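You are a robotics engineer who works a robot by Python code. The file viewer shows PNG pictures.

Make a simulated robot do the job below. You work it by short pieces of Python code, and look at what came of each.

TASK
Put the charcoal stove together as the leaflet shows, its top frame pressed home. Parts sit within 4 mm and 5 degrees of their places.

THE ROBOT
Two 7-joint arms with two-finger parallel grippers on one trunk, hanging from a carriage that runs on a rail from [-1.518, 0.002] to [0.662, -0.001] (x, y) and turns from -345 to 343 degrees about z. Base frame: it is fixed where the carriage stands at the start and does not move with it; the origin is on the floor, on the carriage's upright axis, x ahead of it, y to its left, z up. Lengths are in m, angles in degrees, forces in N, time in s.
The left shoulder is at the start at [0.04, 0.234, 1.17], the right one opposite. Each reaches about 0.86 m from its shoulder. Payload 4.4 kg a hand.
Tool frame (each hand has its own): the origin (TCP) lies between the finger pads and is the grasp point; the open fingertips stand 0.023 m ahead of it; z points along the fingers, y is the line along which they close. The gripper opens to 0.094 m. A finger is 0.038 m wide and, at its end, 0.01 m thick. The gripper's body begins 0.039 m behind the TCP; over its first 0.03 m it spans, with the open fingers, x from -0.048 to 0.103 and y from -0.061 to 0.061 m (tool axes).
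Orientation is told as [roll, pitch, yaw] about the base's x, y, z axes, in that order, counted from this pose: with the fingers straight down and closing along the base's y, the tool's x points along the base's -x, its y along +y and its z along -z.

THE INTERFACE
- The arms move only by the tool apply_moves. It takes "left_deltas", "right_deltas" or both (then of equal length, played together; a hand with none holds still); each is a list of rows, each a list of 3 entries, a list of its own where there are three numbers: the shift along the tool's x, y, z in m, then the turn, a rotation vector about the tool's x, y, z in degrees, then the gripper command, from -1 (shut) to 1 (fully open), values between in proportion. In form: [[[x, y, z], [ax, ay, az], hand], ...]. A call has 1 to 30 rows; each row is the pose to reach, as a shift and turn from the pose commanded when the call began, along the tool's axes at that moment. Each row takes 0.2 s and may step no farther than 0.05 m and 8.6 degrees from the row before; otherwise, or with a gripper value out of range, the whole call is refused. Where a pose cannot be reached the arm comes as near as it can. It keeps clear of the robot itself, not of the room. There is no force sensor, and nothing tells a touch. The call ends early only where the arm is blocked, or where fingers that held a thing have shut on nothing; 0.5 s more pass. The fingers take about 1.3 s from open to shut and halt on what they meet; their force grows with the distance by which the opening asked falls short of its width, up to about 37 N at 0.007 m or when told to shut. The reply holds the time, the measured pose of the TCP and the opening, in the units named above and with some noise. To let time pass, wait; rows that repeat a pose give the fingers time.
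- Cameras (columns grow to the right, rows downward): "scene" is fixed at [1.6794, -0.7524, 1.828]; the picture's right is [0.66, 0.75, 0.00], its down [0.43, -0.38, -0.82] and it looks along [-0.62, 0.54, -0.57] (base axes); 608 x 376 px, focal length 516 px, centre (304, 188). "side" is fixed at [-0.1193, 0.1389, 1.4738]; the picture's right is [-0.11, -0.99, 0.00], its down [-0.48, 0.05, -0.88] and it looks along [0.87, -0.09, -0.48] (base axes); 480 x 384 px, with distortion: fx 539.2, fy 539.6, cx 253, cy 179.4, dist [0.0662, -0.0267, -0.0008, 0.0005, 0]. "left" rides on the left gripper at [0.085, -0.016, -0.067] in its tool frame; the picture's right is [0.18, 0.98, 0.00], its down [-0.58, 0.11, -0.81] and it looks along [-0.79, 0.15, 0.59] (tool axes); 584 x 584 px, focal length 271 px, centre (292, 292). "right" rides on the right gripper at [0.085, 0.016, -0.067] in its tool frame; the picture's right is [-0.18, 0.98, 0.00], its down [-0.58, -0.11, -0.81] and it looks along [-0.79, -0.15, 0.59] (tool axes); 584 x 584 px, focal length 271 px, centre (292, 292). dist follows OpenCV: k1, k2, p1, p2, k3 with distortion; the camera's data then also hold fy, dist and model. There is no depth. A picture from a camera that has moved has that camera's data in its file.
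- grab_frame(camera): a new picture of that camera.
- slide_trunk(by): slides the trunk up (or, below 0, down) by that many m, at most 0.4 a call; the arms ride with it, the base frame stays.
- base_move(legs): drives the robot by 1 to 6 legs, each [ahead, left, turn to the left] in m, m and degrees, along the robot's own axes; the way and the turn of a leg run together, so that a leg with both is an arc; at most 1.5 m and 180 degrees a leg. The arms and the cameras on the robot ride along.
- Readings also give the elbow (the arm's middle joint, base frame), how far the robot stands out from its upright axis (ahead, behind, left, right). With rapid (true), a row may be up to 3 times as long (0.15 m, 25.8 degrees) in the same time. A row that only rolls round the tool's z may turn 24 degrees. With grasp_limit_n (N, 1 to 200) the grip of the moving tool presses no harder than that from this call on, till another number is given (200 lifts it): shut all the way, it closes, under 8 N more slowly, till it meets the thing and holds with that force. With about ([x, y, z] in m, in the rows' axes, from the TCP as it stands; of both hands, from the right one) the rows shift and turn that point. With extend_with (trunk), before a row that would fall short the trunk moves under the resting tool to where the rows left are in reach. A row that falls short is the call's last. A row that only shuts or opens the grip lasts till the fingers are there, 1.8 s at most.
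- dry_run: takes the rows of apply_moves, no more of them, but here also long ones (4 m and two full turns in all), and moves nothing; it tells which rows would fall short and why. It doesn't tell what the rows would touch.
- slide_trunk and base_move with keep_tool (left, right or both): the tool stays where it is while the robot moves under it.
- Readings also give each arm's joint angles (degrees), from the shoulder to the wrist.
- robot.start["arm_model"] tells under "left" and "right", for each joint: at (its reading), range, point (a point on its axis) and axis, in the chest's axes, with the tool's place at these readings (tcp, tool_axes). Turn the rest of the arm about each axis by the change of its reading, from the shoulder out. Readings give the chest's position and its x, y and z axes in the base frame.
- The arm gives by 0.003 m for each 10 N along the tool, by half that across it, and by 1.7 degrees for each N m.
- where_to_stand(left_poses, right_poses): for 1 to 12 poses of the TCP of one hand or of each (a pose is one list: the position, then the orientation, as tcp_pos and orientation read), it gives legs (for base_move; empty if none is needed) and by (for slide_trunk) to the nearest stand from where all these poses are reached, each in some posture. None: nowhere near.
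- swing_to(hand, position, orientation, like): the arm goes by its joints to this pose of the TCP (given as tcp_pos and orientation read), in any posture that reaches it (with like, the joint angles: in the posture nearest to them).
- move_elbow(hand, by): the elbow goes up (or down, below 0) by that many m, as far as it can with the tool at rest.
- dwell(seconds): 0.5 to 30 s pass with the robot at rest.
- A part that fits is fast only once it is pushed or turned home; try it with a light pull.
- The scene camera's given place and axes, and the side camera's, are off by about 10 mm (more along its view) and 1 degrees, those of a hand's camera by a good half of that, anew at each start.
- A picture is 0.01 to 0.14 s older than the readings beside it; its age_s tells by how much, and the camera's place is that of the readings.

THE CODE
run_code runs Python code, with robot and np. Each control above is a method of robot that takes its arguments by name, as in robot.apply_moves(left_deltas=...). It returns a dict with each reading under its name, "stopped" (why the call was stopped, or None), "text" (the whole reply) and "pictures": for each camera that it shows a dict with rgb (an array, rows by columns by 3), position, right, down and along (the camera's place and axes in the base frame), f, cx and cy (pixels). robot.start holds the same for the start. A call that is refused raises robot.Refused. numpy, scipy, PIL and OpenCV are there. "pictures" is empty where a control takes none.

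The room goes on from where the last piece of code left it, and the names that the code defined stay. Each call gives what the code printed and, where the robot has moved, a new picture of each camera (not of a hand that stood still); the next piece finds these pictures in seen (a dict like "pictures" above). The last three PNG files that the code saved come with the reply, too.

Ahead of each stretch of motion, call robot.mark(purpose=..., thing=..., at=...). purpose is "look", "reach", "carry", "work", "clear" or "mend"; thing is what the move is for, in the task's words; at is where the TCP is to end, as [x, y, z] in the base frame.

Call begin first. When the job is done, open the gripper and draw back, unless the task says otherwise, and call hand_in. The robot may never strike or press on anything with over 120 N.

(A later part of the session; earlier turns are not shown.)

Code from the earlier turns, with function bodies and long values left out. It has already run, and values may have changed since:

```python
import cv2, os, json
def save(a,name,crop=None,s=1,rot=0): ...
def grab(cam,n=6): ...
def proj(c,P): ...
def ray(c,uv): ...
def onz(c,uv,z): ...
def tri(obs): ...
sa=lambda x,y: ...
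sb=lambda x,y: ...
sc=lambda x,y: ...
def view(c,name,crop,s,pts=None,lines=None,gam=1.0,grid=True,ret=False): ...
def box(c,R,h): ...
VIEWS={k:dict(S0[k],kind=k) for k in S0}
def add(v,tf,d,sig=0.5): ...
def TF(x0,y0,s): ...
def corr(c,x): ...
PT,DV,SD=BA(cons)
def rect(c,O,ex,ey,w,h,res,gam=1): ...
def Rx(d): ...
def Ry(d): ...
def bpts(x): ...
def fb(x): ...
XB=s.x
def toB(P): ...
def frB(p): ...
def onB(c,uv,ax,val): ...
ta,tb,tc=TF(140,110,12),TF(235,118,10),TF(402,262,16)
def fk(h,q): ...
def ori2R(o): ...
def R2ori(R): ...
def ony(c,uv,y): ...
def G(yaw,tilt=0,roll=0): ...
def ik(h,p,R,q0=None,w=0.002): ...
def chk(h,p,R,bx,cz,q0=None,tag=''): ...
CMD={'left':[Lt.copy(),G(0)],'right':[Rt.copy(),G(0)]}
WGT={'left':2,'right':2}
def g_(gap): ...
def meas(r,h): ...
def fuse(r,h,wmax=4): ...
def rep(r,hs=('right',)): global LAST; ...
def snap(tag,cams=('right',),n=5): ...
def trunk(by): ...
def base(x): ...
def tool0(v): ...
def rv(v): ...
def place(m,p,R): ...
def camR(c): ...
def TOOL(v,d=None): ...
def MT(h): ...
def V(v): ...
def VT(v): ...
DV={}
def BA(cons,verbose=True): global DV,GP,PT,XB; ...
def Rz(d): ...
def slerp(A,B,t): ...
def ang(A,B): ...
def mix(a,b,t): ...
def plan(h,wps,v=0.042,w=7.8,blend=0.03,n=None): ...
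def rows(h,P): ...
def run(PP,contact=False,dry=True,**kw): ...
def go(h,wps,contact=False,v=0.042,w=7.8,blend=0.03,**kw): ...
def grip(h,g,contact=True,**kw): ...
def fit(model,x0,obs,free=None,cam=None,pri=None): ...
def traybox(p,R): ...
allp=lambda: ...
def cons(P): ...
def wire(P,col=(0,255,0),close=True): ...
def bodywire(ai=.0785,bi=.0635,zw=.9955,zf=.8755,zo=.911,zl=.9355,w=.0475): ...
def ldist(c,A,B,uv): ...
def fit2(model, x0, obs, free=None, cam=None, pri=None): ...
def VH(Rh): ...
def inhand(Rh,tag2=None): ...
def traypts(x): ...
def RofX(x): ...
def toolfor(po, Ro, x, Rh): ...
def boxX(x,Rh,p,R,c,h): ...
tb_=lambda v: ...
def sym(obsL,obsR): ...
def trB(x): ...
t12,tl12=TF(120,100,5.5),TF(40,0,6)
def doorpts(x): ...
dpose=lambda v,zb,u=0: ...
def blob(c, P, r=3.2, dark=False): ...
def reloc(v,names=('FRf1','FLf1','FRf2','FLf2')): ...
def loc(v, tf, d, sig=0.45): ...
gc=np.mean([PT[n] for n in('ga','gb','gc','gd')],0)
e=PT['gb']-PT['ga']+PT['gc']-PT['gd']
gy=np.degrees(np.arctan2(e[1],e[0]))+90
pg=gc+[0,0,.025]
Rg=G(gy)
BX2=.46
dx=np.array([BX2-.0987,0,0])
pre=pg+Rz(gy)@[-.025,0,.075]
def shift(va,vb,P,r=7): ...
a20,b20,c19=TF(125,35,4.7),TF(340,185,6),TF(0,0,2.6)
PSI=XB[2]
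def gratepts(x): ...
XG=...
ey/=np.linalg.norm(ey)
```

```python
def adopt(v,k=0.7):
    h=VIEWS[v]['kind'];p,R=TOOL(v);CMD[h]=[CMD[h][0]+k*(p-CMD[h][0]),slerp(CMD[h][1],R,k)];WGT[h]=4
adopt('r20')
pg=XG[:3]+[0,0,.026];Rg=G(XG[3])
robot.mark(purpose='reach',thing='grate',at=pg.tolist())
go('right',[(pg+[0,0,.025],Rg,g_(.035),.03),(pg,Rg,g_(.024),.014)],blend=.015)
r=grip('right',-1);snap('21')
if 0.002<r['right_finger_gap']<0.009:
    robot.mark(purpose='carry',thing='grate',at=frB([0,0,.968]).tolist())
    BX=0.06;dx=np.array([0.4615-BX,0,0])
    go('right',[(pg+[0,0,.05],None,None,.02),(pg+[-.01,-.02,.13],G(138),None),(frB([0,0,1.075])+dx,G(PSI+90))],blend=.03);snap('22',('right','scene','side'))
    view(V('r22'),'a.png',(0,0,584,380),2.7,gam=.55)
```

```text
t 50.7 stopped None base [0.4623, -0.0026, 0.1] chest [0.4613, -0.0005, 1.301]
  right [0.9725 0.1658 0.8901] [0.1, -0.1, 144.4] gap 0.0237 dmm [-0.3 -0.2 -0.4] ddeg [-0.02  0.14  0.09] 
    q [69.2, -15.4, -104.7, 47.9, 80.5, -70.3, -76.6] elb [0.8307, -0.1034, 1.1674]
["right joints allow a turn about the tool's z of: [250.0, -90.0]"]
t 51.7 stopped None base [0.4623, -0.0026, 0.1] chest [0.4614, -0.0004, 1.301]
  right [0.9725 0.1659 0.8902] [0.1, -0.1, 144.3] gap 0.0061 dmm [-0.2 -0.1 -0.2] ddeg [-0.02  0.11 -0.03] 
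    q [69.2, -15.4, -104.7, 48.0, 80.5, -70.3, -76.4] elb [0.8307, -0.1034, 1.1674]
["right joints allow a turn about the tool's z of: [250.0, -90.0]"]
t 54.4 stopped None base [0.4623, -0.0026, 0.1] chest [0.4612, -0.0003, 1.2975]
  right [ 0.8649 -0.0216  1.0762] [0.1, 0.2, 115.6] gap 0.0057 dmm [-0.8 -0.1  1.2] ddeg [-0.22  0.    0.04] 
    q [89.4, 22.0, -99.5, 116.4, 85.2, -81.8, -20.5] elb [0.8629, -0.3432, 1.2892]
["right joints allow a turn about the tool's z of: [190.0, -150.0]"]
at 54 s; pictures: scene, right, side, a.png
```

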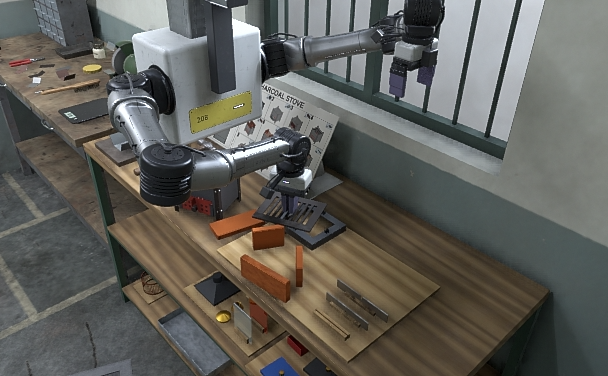

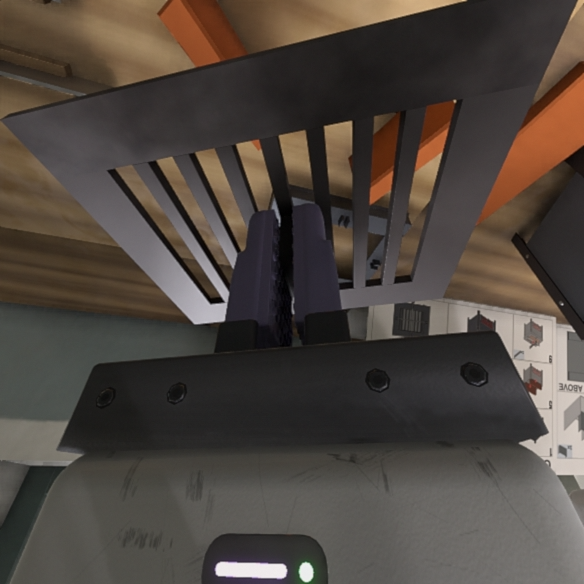

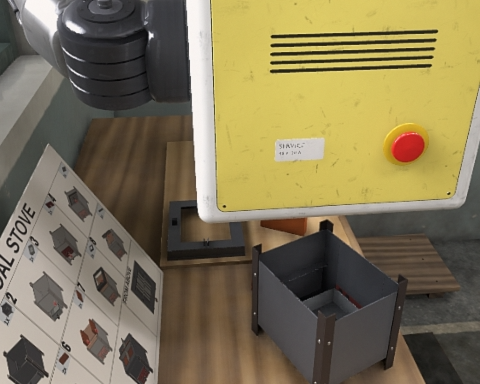

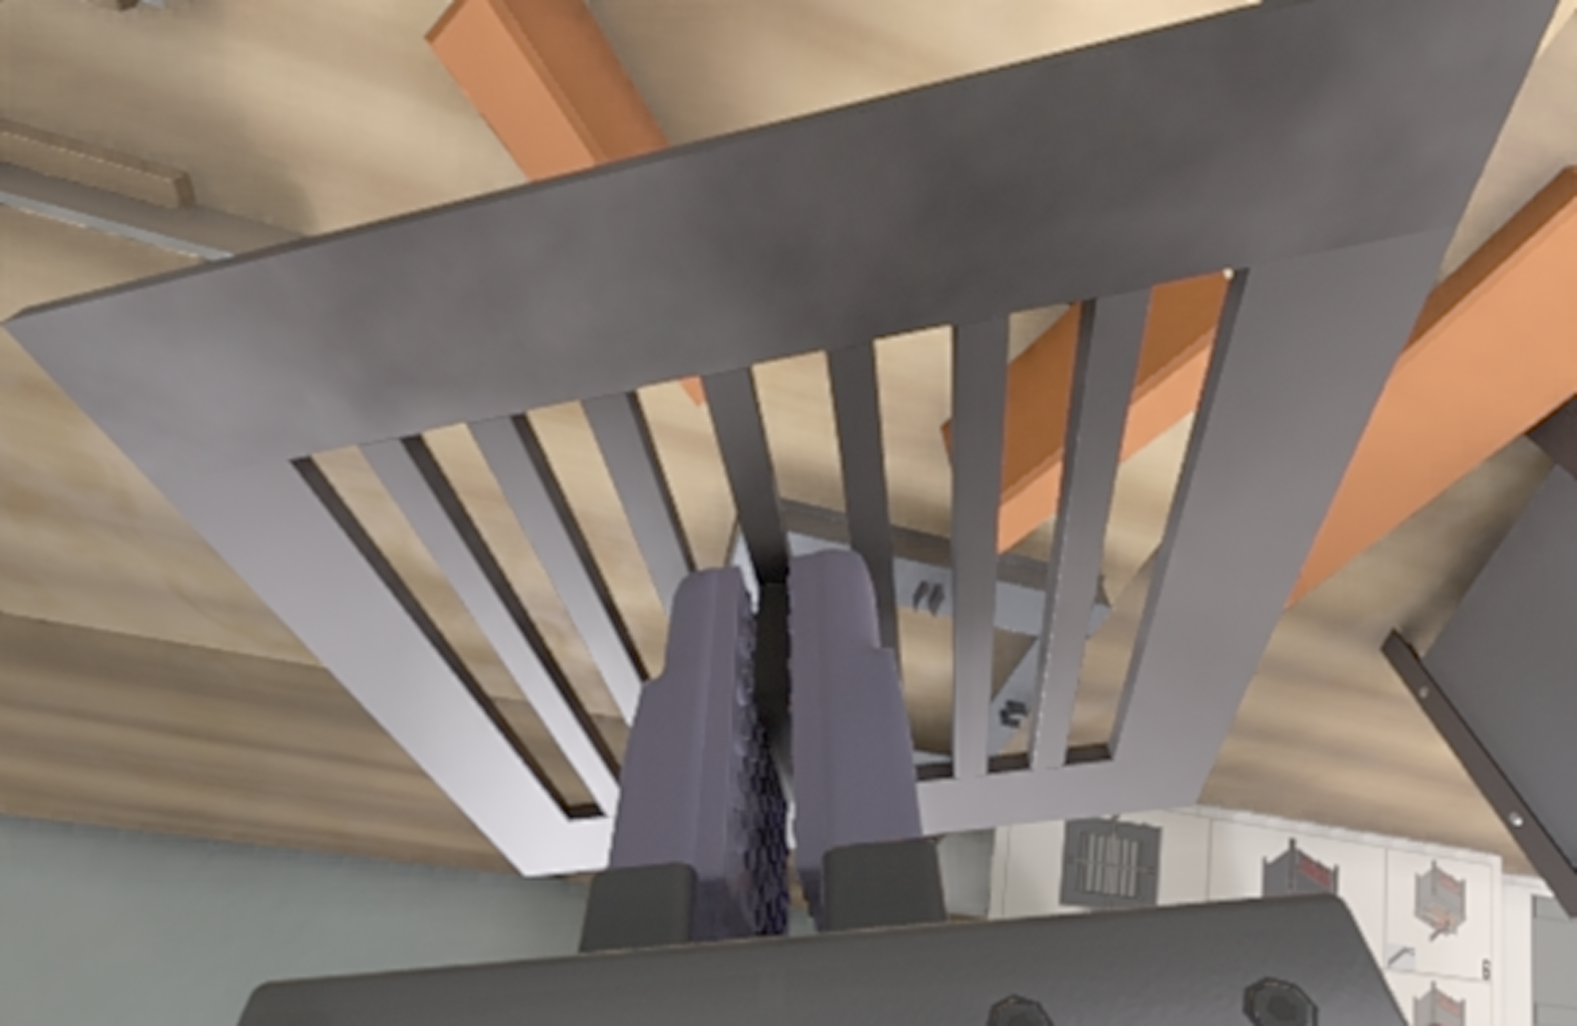

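```python
t=TF(0,0,2.7);Rh=G(0)
XGh=fit2(gratepts,np.r_[0,0,-.026,0,0,0,XG[6:]],[('r22',t,[('nR',(1,324)),('inR',(289,461)),('inL',(1251,267)),('ifR',(569,821)),('ifL',(1113,759)),('fR',(525,877)),('fL',(1196,803)),(('nL','fL'),(1556,8)),(('nR','nL'),(1240,7))])],free=range(6),cam=VH(Rh))
base(BX);snap('23',('right','scene'))
view(V('r23'),'a.png',(0,0,584,380),2.7,gam=.55,pts=[PT[n] for n in PT if n[:2]=='B:' and ('top' in n or '2' in n)],lines=bodywire(.0796,.0646)[:4])
```

```text
fit [ 0.0001  0.     -0.0252  0.1919  0.0958 -0.078   0.0785  0.0634  0.0584  0.0433  0.0125  0.0233] 
 +- [0.0001 0.0001 0.0001 0.0572 0.0887 0.1225] 
 res [-0.2  0.2 -0.5 -0.5 -0.2 -1.5 -0.1  0.5  0.7  0.   0.7 -0.8 -0.   0.5 -0.2 -1.8]
t 57.0 stopped None base [0.0594, 0.0012, 0.5] chest [0.0599, 0.0001, 1.2973]
  left [0.61   0.2221 1.3836] [-0.1, 0.0, 0.4] gap 0.0941 dmm [-1.3  1.   0. ] ddeg [-0.  -0.   0.1] 
    q [107.1, 35.6, -75.6, 82.5, 101.8, -115.5, 51.3] elb [0.4043, 0.4309, 1.3988]
  right [ 0.4618 -0.0224  1.0749] [0.1, 0.2, 115.6] gap 0.0057 dmm [-2.6 -0.9 -0.3] ddeg [-0.18  0.    0.03] 
    q [89.3, 22.0, -99.5, 116.3, 85.1, -81.7, -20.6] elb [0.4591, -0.3443, 1.2889]
at 57 s; pictures: scene, right, left, side, a.png
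```

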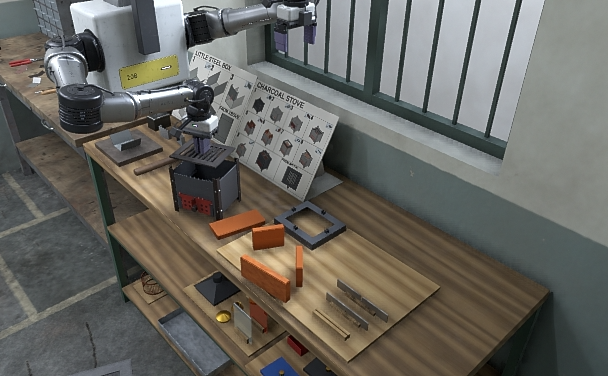

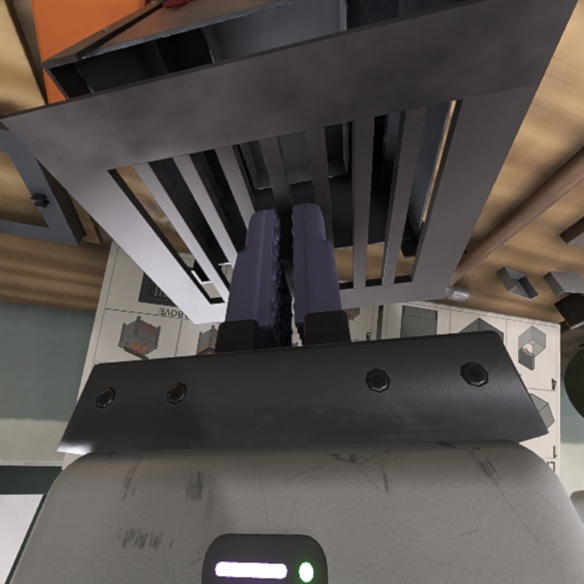

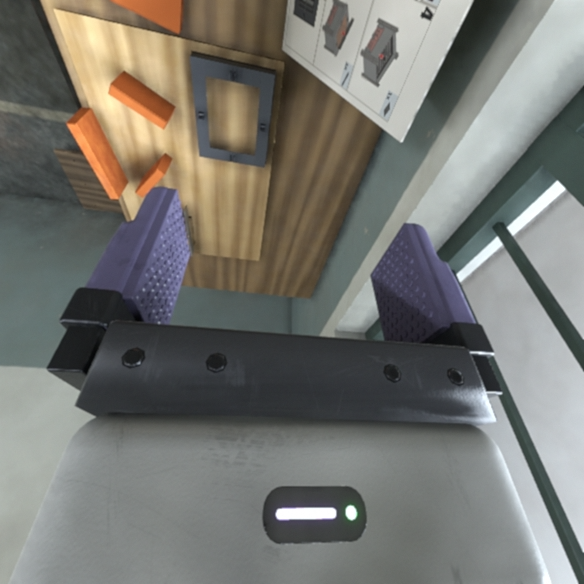

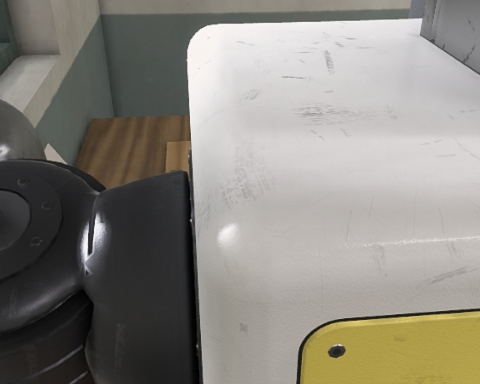

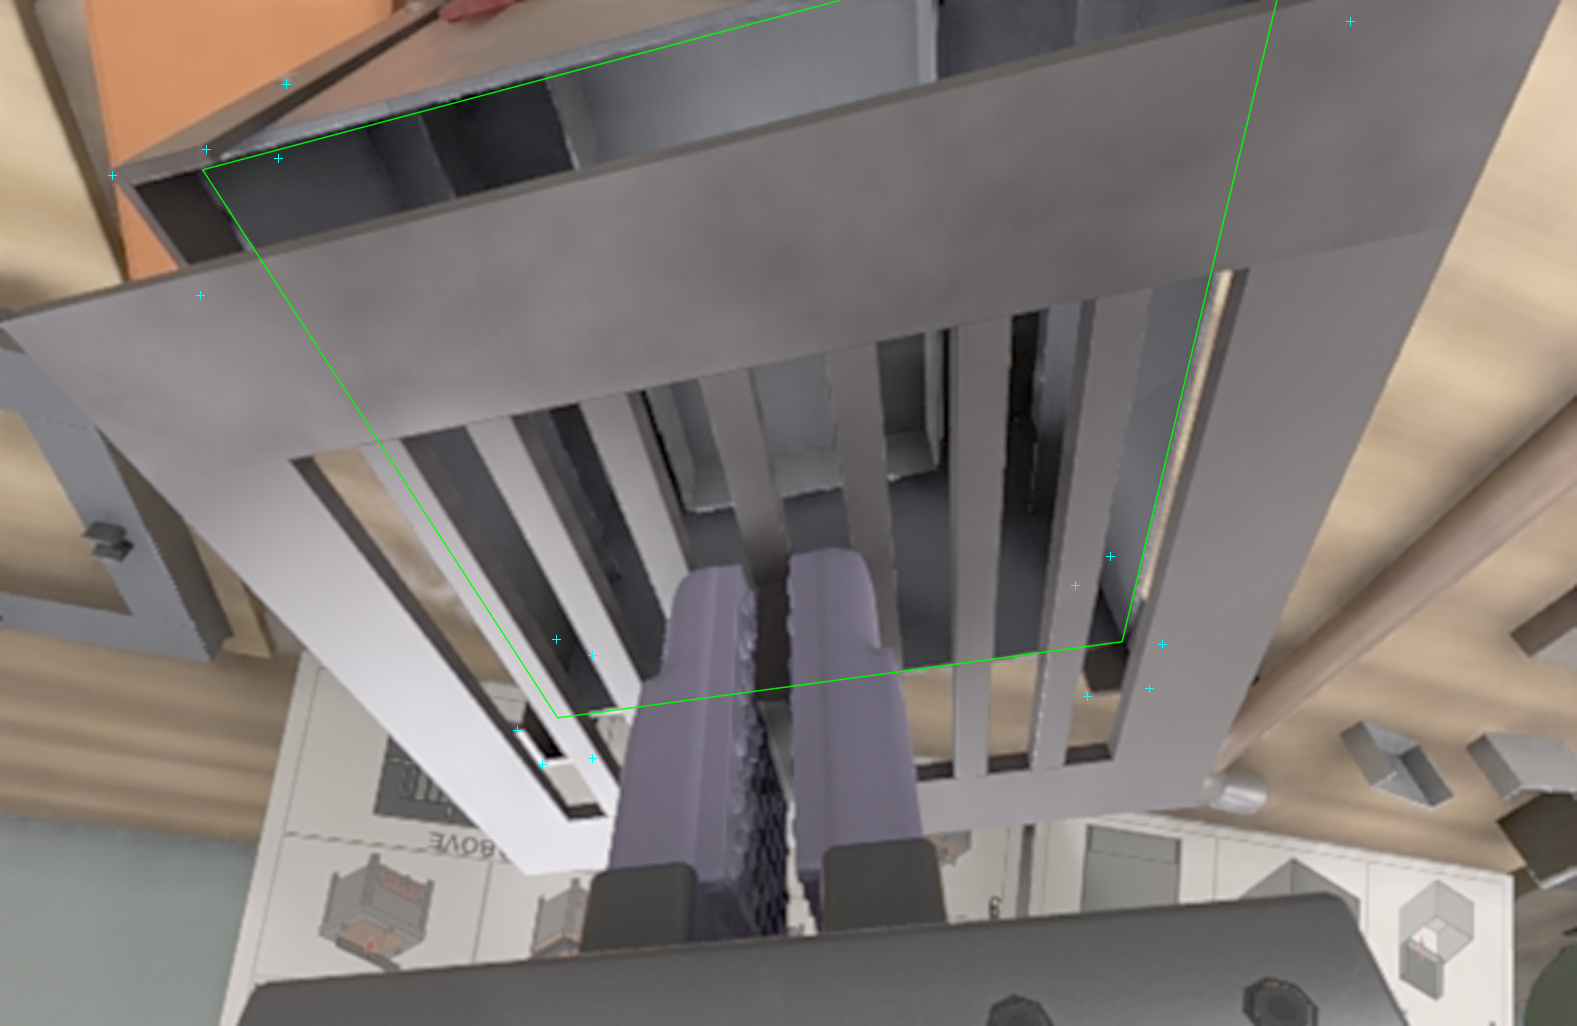

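```python
view(V('r23'),'a.png',(25,0,185,120),9,gam=.5)
view(V('r23'),'b.png',(180,220,440,330),6,gam=.5)
view(V('r23'),'c.png',(380,0,500,250),6,gam=.5)
```

```text
at 57 s; pictures: a.png, b.png, c.png
```

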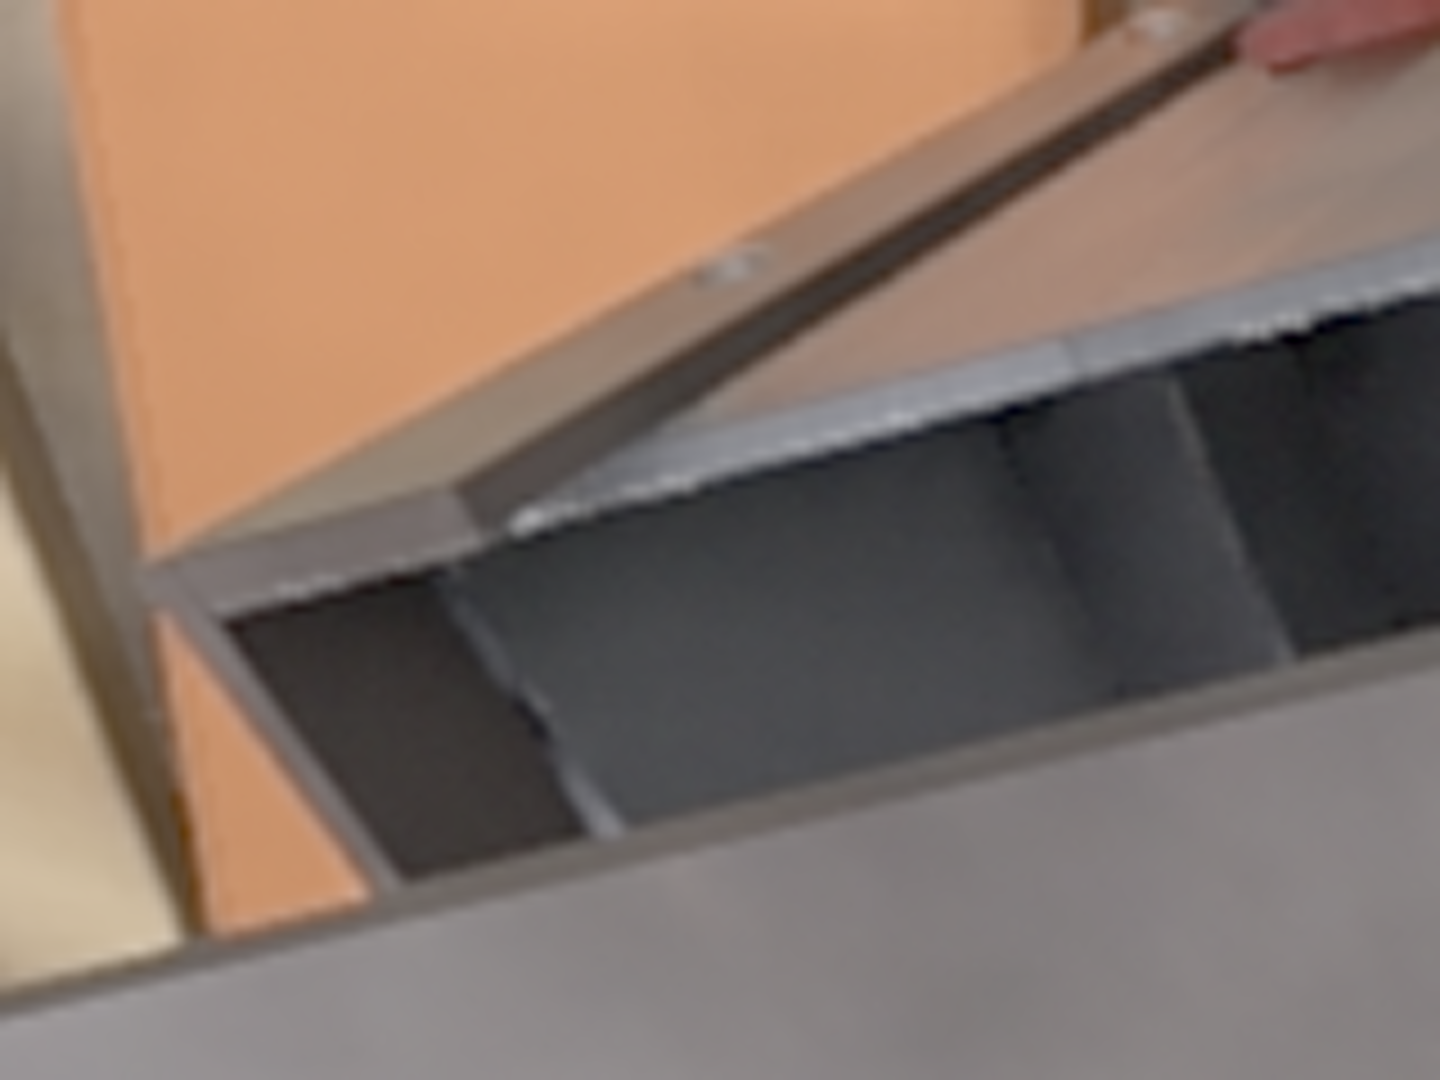

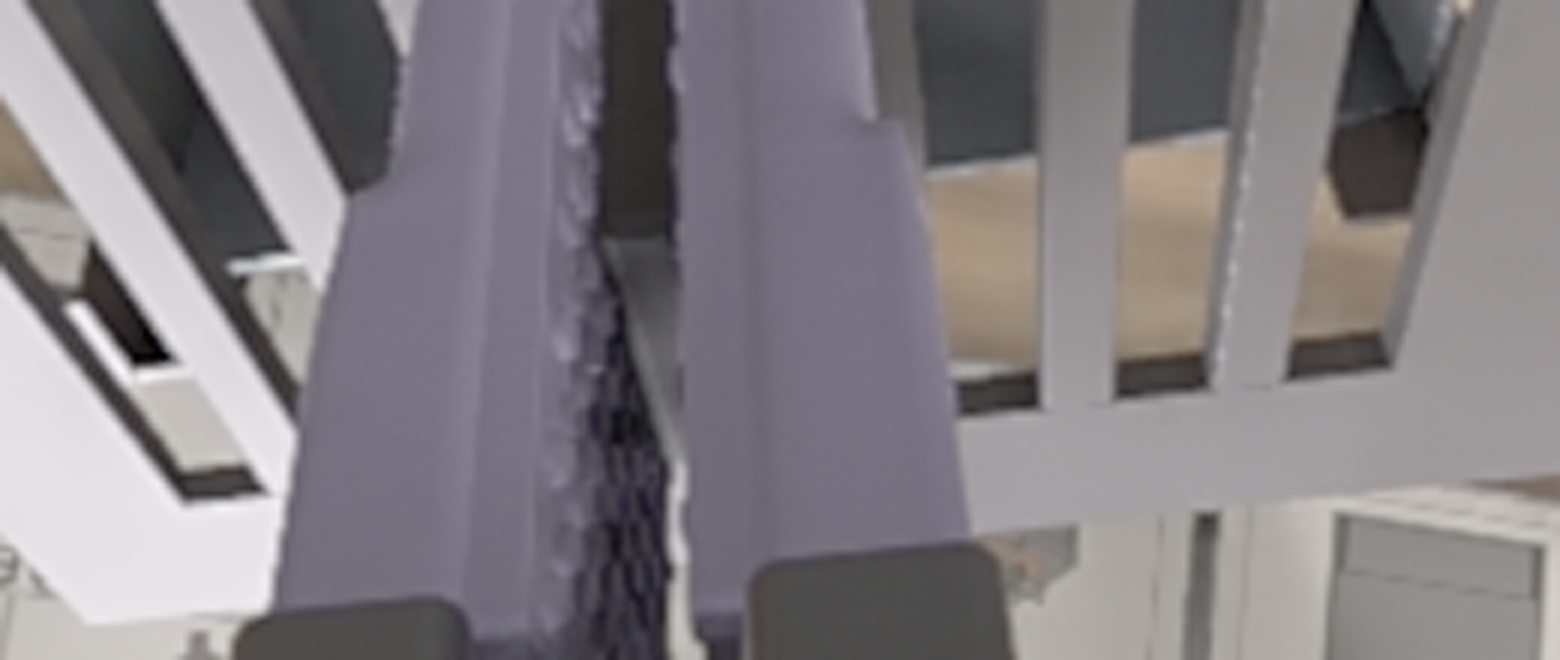

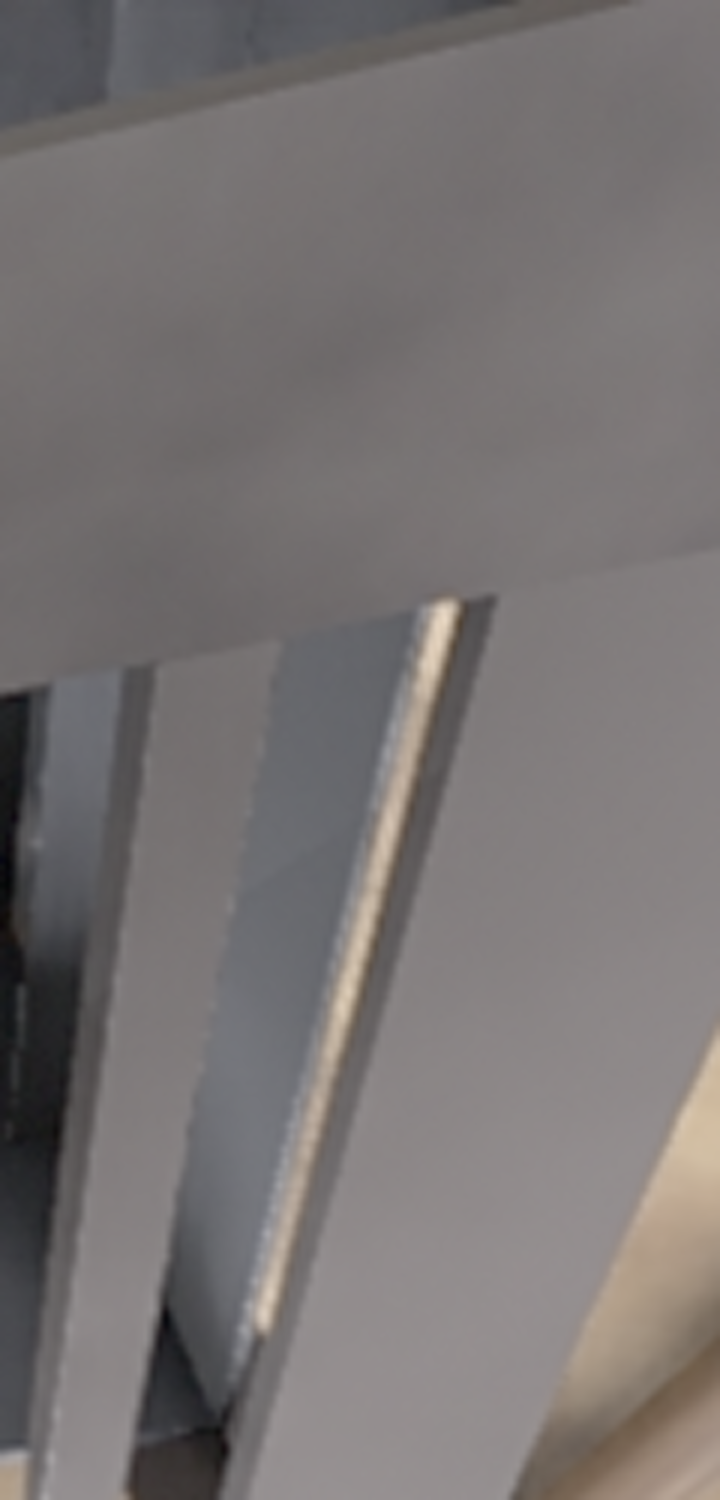

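```python
a23,b23,c23=TF(25,0,9),TF(180,220,6),TF(380,0,6)
add('r23',a23,{'B:FRtop':(135,573),'B:FRtopu':(452,486),'B:FRf2':(730,263),'B:FRf1':(1158,22)})
add('r23',b23,{'B:BRtop':(128,383),'B:BRtopv':(62,305),'B:BLtopu':(1345,226)})
BA(cons,False);PSI=XB[2];RB=Rz(PSI);c=V('r23');print(DV['r23']*1000)
for zw in(.9955,):
    print('front in',[onB(c,a23(*q),2,zw) for q in((520,535),(1420,292))],'out',[onB(c,a23(*q),2,zw) for q in((660,447),(1420,240))])
    print('right in',[onB(c,a23(*q),2,zw) for q in((465,590),(626,828))],'out',onB(c,a23(588,833),2,zw))
    print('back in',[onB(c,b23(*q),2,zw) for q in((260,256),(980,163),(1180,137))],'out',onB(c,b23(260,273),2,zw))
    print('left in',[onB(c,c23(*q),2,zw) for q in((415,620),(238,1320))],'out',[onB(c,c23(*q),2,zw) for q in((428,620),(252,1320))])
print('leg inner',onB(c,a23(222,624),2,XB[7]),'ledge',onB(c,a23(995,412),0,.0796),onB(c,a23(1170,370),2,.9355))
p,R=TOOL('r23');print(toB(p),R2ori(R),toB(CMD['right'][0]));print({k:toB(p+R@Rh.T@q) for k,q in gratepts(XGh).items() if len(k)==2})
```

```text
scene [ 9.5 -6.6 13.3] [ 1.37  1.56 -0.12] +- [3.9 3.9 1.8] [0.15 0.14 0.07]
side [-9.9 -2.9  8.6] [-0.48  0.43 -0.18] +- [1.2 1.1 1.2] [0.07 0.07 0.08]
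left [ 1.8  1.  -5.6] [-0.87 -0.41  0.55] +- [0.2 0.5 0.4] [0.07 0.06 0.04]
right [-1.1  0.3  2.3] [0.19 0.43 0.17] +- [0.1 0.5 0.4] [0.06 0.05 0.03]
XB [ 0.4642 -0.0216 25.5628  0.0832  0.0681  0.0153  0.0082  1.0103  0.8908  0.9659  0.8512] 
 +- [0.0003 0.0004 0.077  0.0001 0.0001 0.0001 0.0001 0.0006 0.0006 0.0006 0.0006]
[ 0.1533  0.5659 -0.5438  0.9246 -0.1431  0.0785]
front in [array([ 0.0757, -0.0645,  0.9955]), array([ 0.0307, -0.0646,  0.9955])] out [array([ 0.067 , -0.066 ,  0.9955]), array([ 0.0299, -0.0661,  0.9955])]
right in [array([ 0.0798, -0.0632,  0.9955]), array([ 0.0795, -0.0536,  0.9955])] out [ 0.0815 -0.0537  0.9955]
back in [array([0.0653, 0.0638, 0.9955]), array([-0.0279,  0.0645,  0.9955]), array([-0.0519,  0.0646,  0.9955])] out [0.0666 0.0669 0.9955]
left in [array([-0.0794, -0.0196,  0.9955]), array([-0.0788,  0.0488,  0.9955])] out [array([-0.0804, -0.0194,  0.9955]), array([-0.0803,  0.0491,  0.9955])]
leg inner [ 0.0812 -0.0659  1.0103] ledge [ 0.0796 -0.0571  0.9336] [ 0.0667 -0.0572  0.9355]
[-0.0008  0.0001  1.0746] [  0.1128   0.0976 115.6687] [-0.0025  0.0003  1.0749]
{'nR': array([ 0.0779, -0.0628,  1.0496]), 'nL': array([-0.0791, -0.0636,  1.0497]), 'fR': array([0.0773, 0.064 , 1.0492]), 'fL': array([-0.0797,  0.0632,  1.0493]), 'f0': array([-0.0008, -0.0123,  1.0495]), 'f1': array([-0.0008, -0.0123,  1.0728]), 'f2': array([-0.001 ,  0.0128,  1.0727])}
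at 57 s; pictures: none, as the robot has not moved
```

```python
adopt('r23',.9)
gpose=lambda zt,u=0,v=0:toolfor(frB([u,v,zt]),Rz(PSI+90),XGh,G(0))
go('right',[gpose(1.025),gpose(1.0055)],v=.012,blend=.005);snap('24',('right','scene'))
p,R=TOOL('r24');print(toB(p),R2ori(R),toB(CMD['right'][0]))
tops=lambda:[PT[n] for n in PT if n[:2]=='B:' and ('top' in n or '2' in n)]
view(V('r24'),'a.png',(0,0,584,380),2.7,gam=.55,pts=tops(),lines=bodywire(.0795,.0645)[:4])
view(V('r24'),'b.png',(150,260,480,360),4.8,gam=.55,pts=tops())
view(V('r24'),'c.png',(0,30,170,190),8,gam=.55,pts=tops())
```

```text
t 59.0 stopped None base [0.0589, 0.0012, 0.5] chest [0.0584, -0.0003, 1.2965]
  right [ 0.4639 -0.0216  1.0315] [0.1, 0.2, 115.6] gap 0.0057 dmm [-0.4  0.1  0.8] ddeg [-0.28 -0.11  0.23] 
    q [85.2, 21.5, -102.3, 114.1, 80.0, -79.3, -21.2] elb [0.4585, -0.3433, 1.2587]
["right joints allow a turn about the tool's z of: [200.0, -150.0]"]
[ 0.0006 -0.001   1.0316] [  0.1482   0.1933 115.6686] [-0.     -0.0001  1.0309]
at 59 s; pictures: scene, right, side, a.png, b.png, c.png
```

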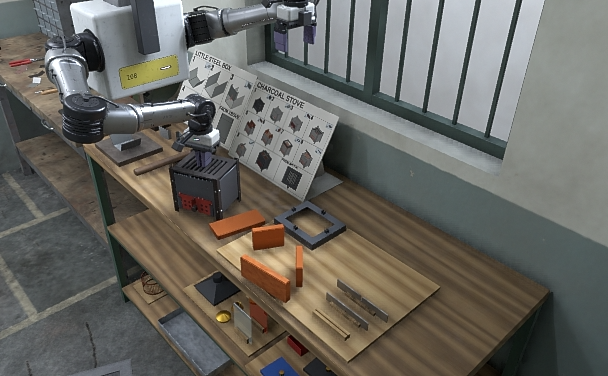

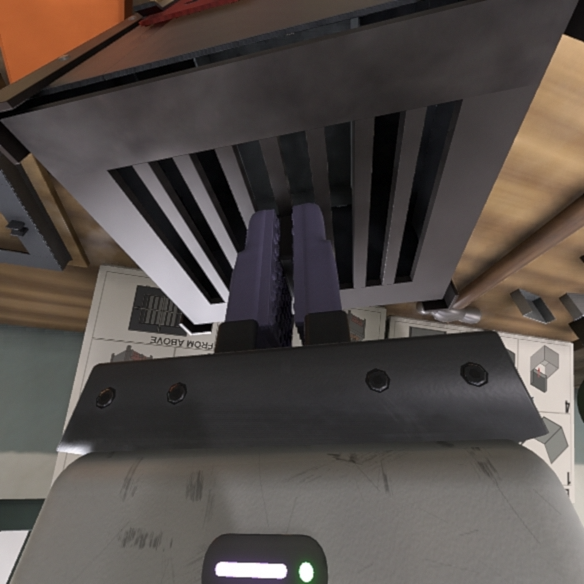

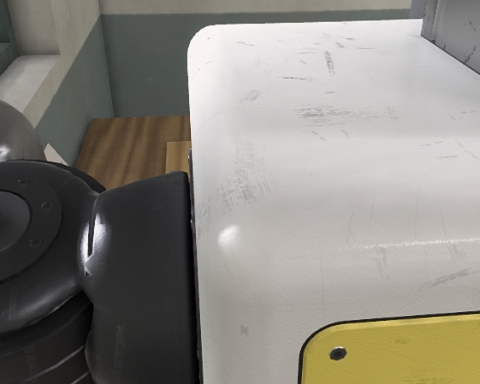

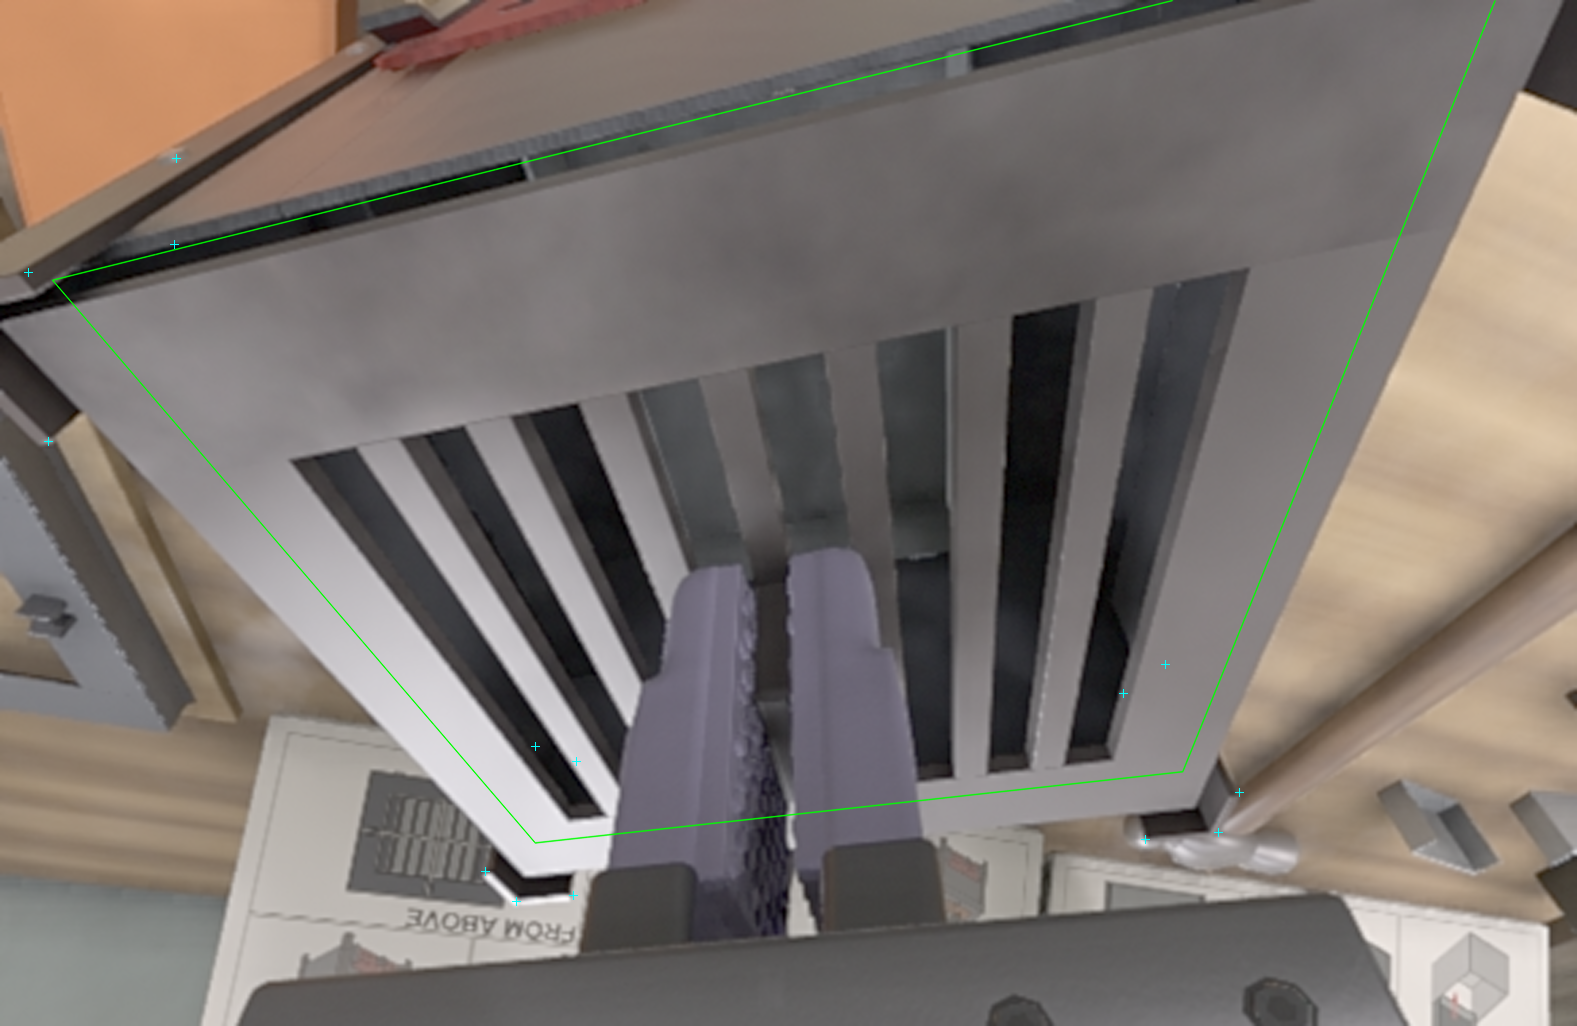

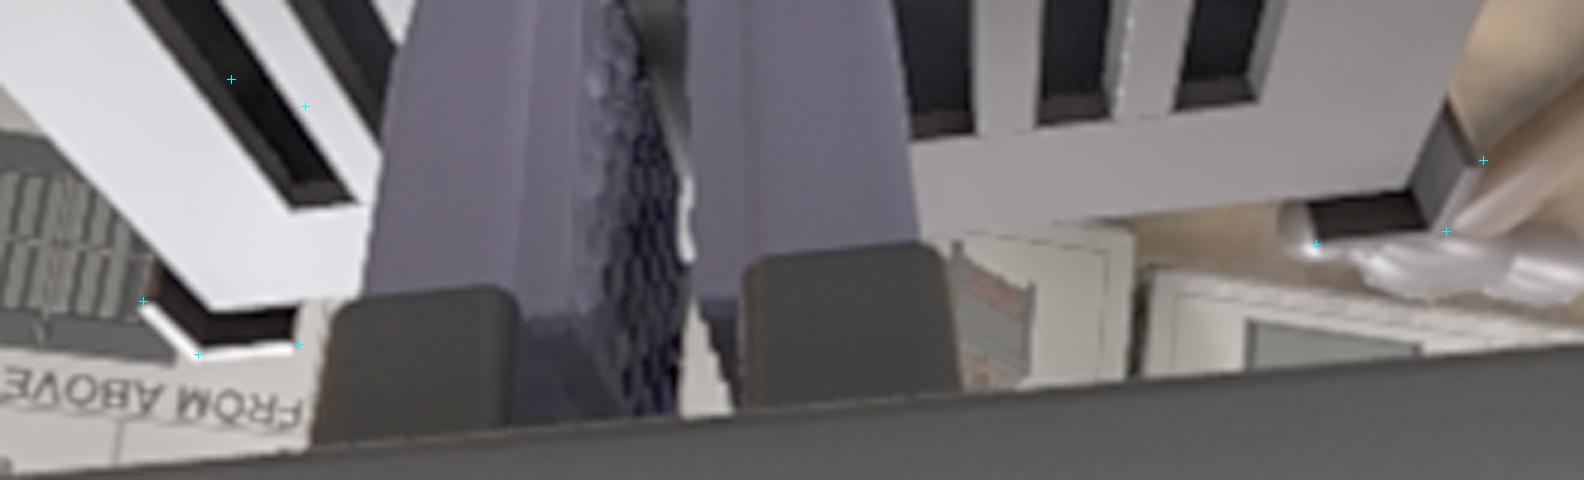

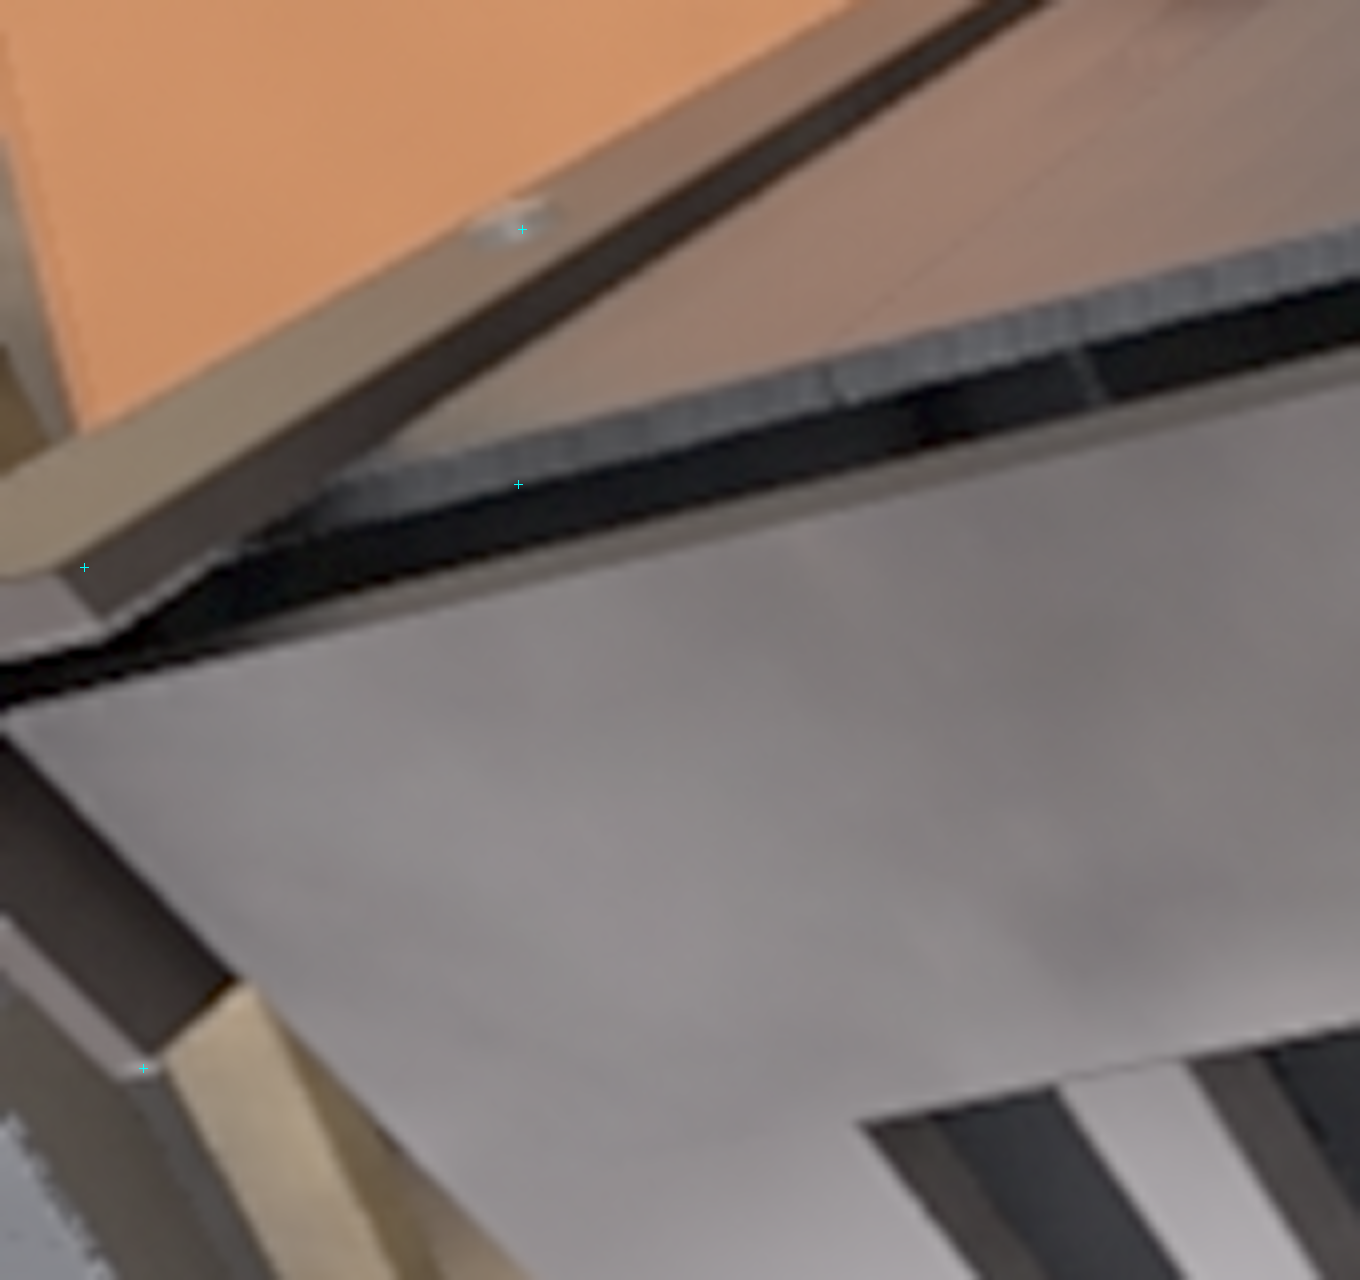

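```python
add('r24',TF(150,260,4.8),{'B:BRtopv':(136,308),'B:BRtop':(191,361),'B:BRtopu':(293,351),'B:BLtopu':(1312,250),'B:BLtop':(1444,237),'B:BLtopv':(1483,166)},.45)
loc('r24',TF(0,30,8),{'B:FRtopu':(54,568),'B:FRtopv':(118,1080),'B:FRf2':(510,222)})
p,R=TOOL('r24');print(toB(p),R2ori(R),toB(CMD['right'][0]));print({k:toB(p+R@Rh.T@q) for k,q in gratepts(XGh).items() if k in('nR','nL','fR','fL')})
print('front wall in',[onB(V('r24'),uv,2,.9955) for uv in(TF(0,30,8)(480,493),TF(0,30,8)(1340,280),TF(0,0,2.7)(960,47))])
```

```text
r24 dv [-0.3 -0.  -0.9] [-0.04  0.05  0.14] res [ 0.3 -0.3  0.3 -0.2  0.2 -0.2  0.5  0.1 -0.   0.2 -0.2  0.1  0.2  0.1  0.  -0.8 -0.8  0.8]
[ 0.0003 -0.0008  1.0307] [  0.2082   0.2108 115.8052] [-0.     -0.0001  1.0309]
{'nR': array([ 0.0791, -0.0636,  1.0057]), 'nL': array([-0.0778, -0.0648,  1.0061]), 'fR': array([0.0782, 0.0632, 1.005 ]), 'fL': array([-0.0788,  0.062 ,  1.0054])}
front wall in [array([ 0.0628, -0.0648,  0.9955]), array([ 0.0261, -0.0649,  0.9955]), array([-0.0286, -0.0651,  0.9955])]
at 59 s; pictures: none, as the robot has not moved
```

```python
adopt('r24',.8)
r=run({'right':[gpose(z)+(-1,) for z in(1.005,1.004,1.002,.9995,.997,.9945)]},contact=True);snap('25')
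p,R=TOOL('r25');print(toB(p),R2ori(R))
if abs(p[2]-CMD['right'][0][2])<.0018 and ang(R,CMD['right'][1])<.7:
    r=run({'right':[gpose(z)+(-1,) for z in(.991,.984,.976,.968,.960,.953,.947,.943,.941,.940)]},contact=True);snap('26',('right','scene'))
    p,R=TOOL('r26');print(toB(p),R2ori(R))
    view(V('r26'),'a.png',(0,0,584,380),2.7,gam=.5,pts=[p+R@Rh.T@q for q in gratepts(XGh).values()],lines=bodywire(.0795,.0645)[:4])
```

```text
t 60.5 stopped None base [0.0589, 0.0012, 0.5] chest [0.0584, -0.0002, 1.2965]
  right [ 0.4634 -0.0209  1.0204] [-0.1, -0.5, 115.1] gap 0.0057 dmm [-0.9  0.8  0.7] ddeg [ 0.44  0.01 -0.27] 
    q [83.9, 21.6, -102.7, 113.8, 78.7, -78.2, -20.8] elb [0.4567, -0.344, 1.2515]
["right joints allow a turn about the tool's z of: [200.0, -150.0]"]
[ 0.0001 -0.0003  1.0205] [ -0.0677  -0.5041 115.1646]
t 63.0 stopped None base [0.0589, 0.0012, 0.5] chest [0.0586, -0.0013, 1.2966]
  right [ 0.4645 -0.0205  0.9661] [-0.1, -0.5, 115.1] gap 0.0057 dmm [0.2 1.2 0.9] ddeg [ 0.44  0.01 -0.27] 
    q [79.6, 20.5, -106.6, 110.2, 73.4, -74.3, -21.5] elb [0.455, -0.3351, 1.2236]
["right joints allow a turn about the tool's z of: [210.0, -150.0]"]
[ 0.0008 -0.0002  0.9663] [ -0.0145  -0.516  115.2302]
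at 63 s; pictures: scene, right, side, a.png
```

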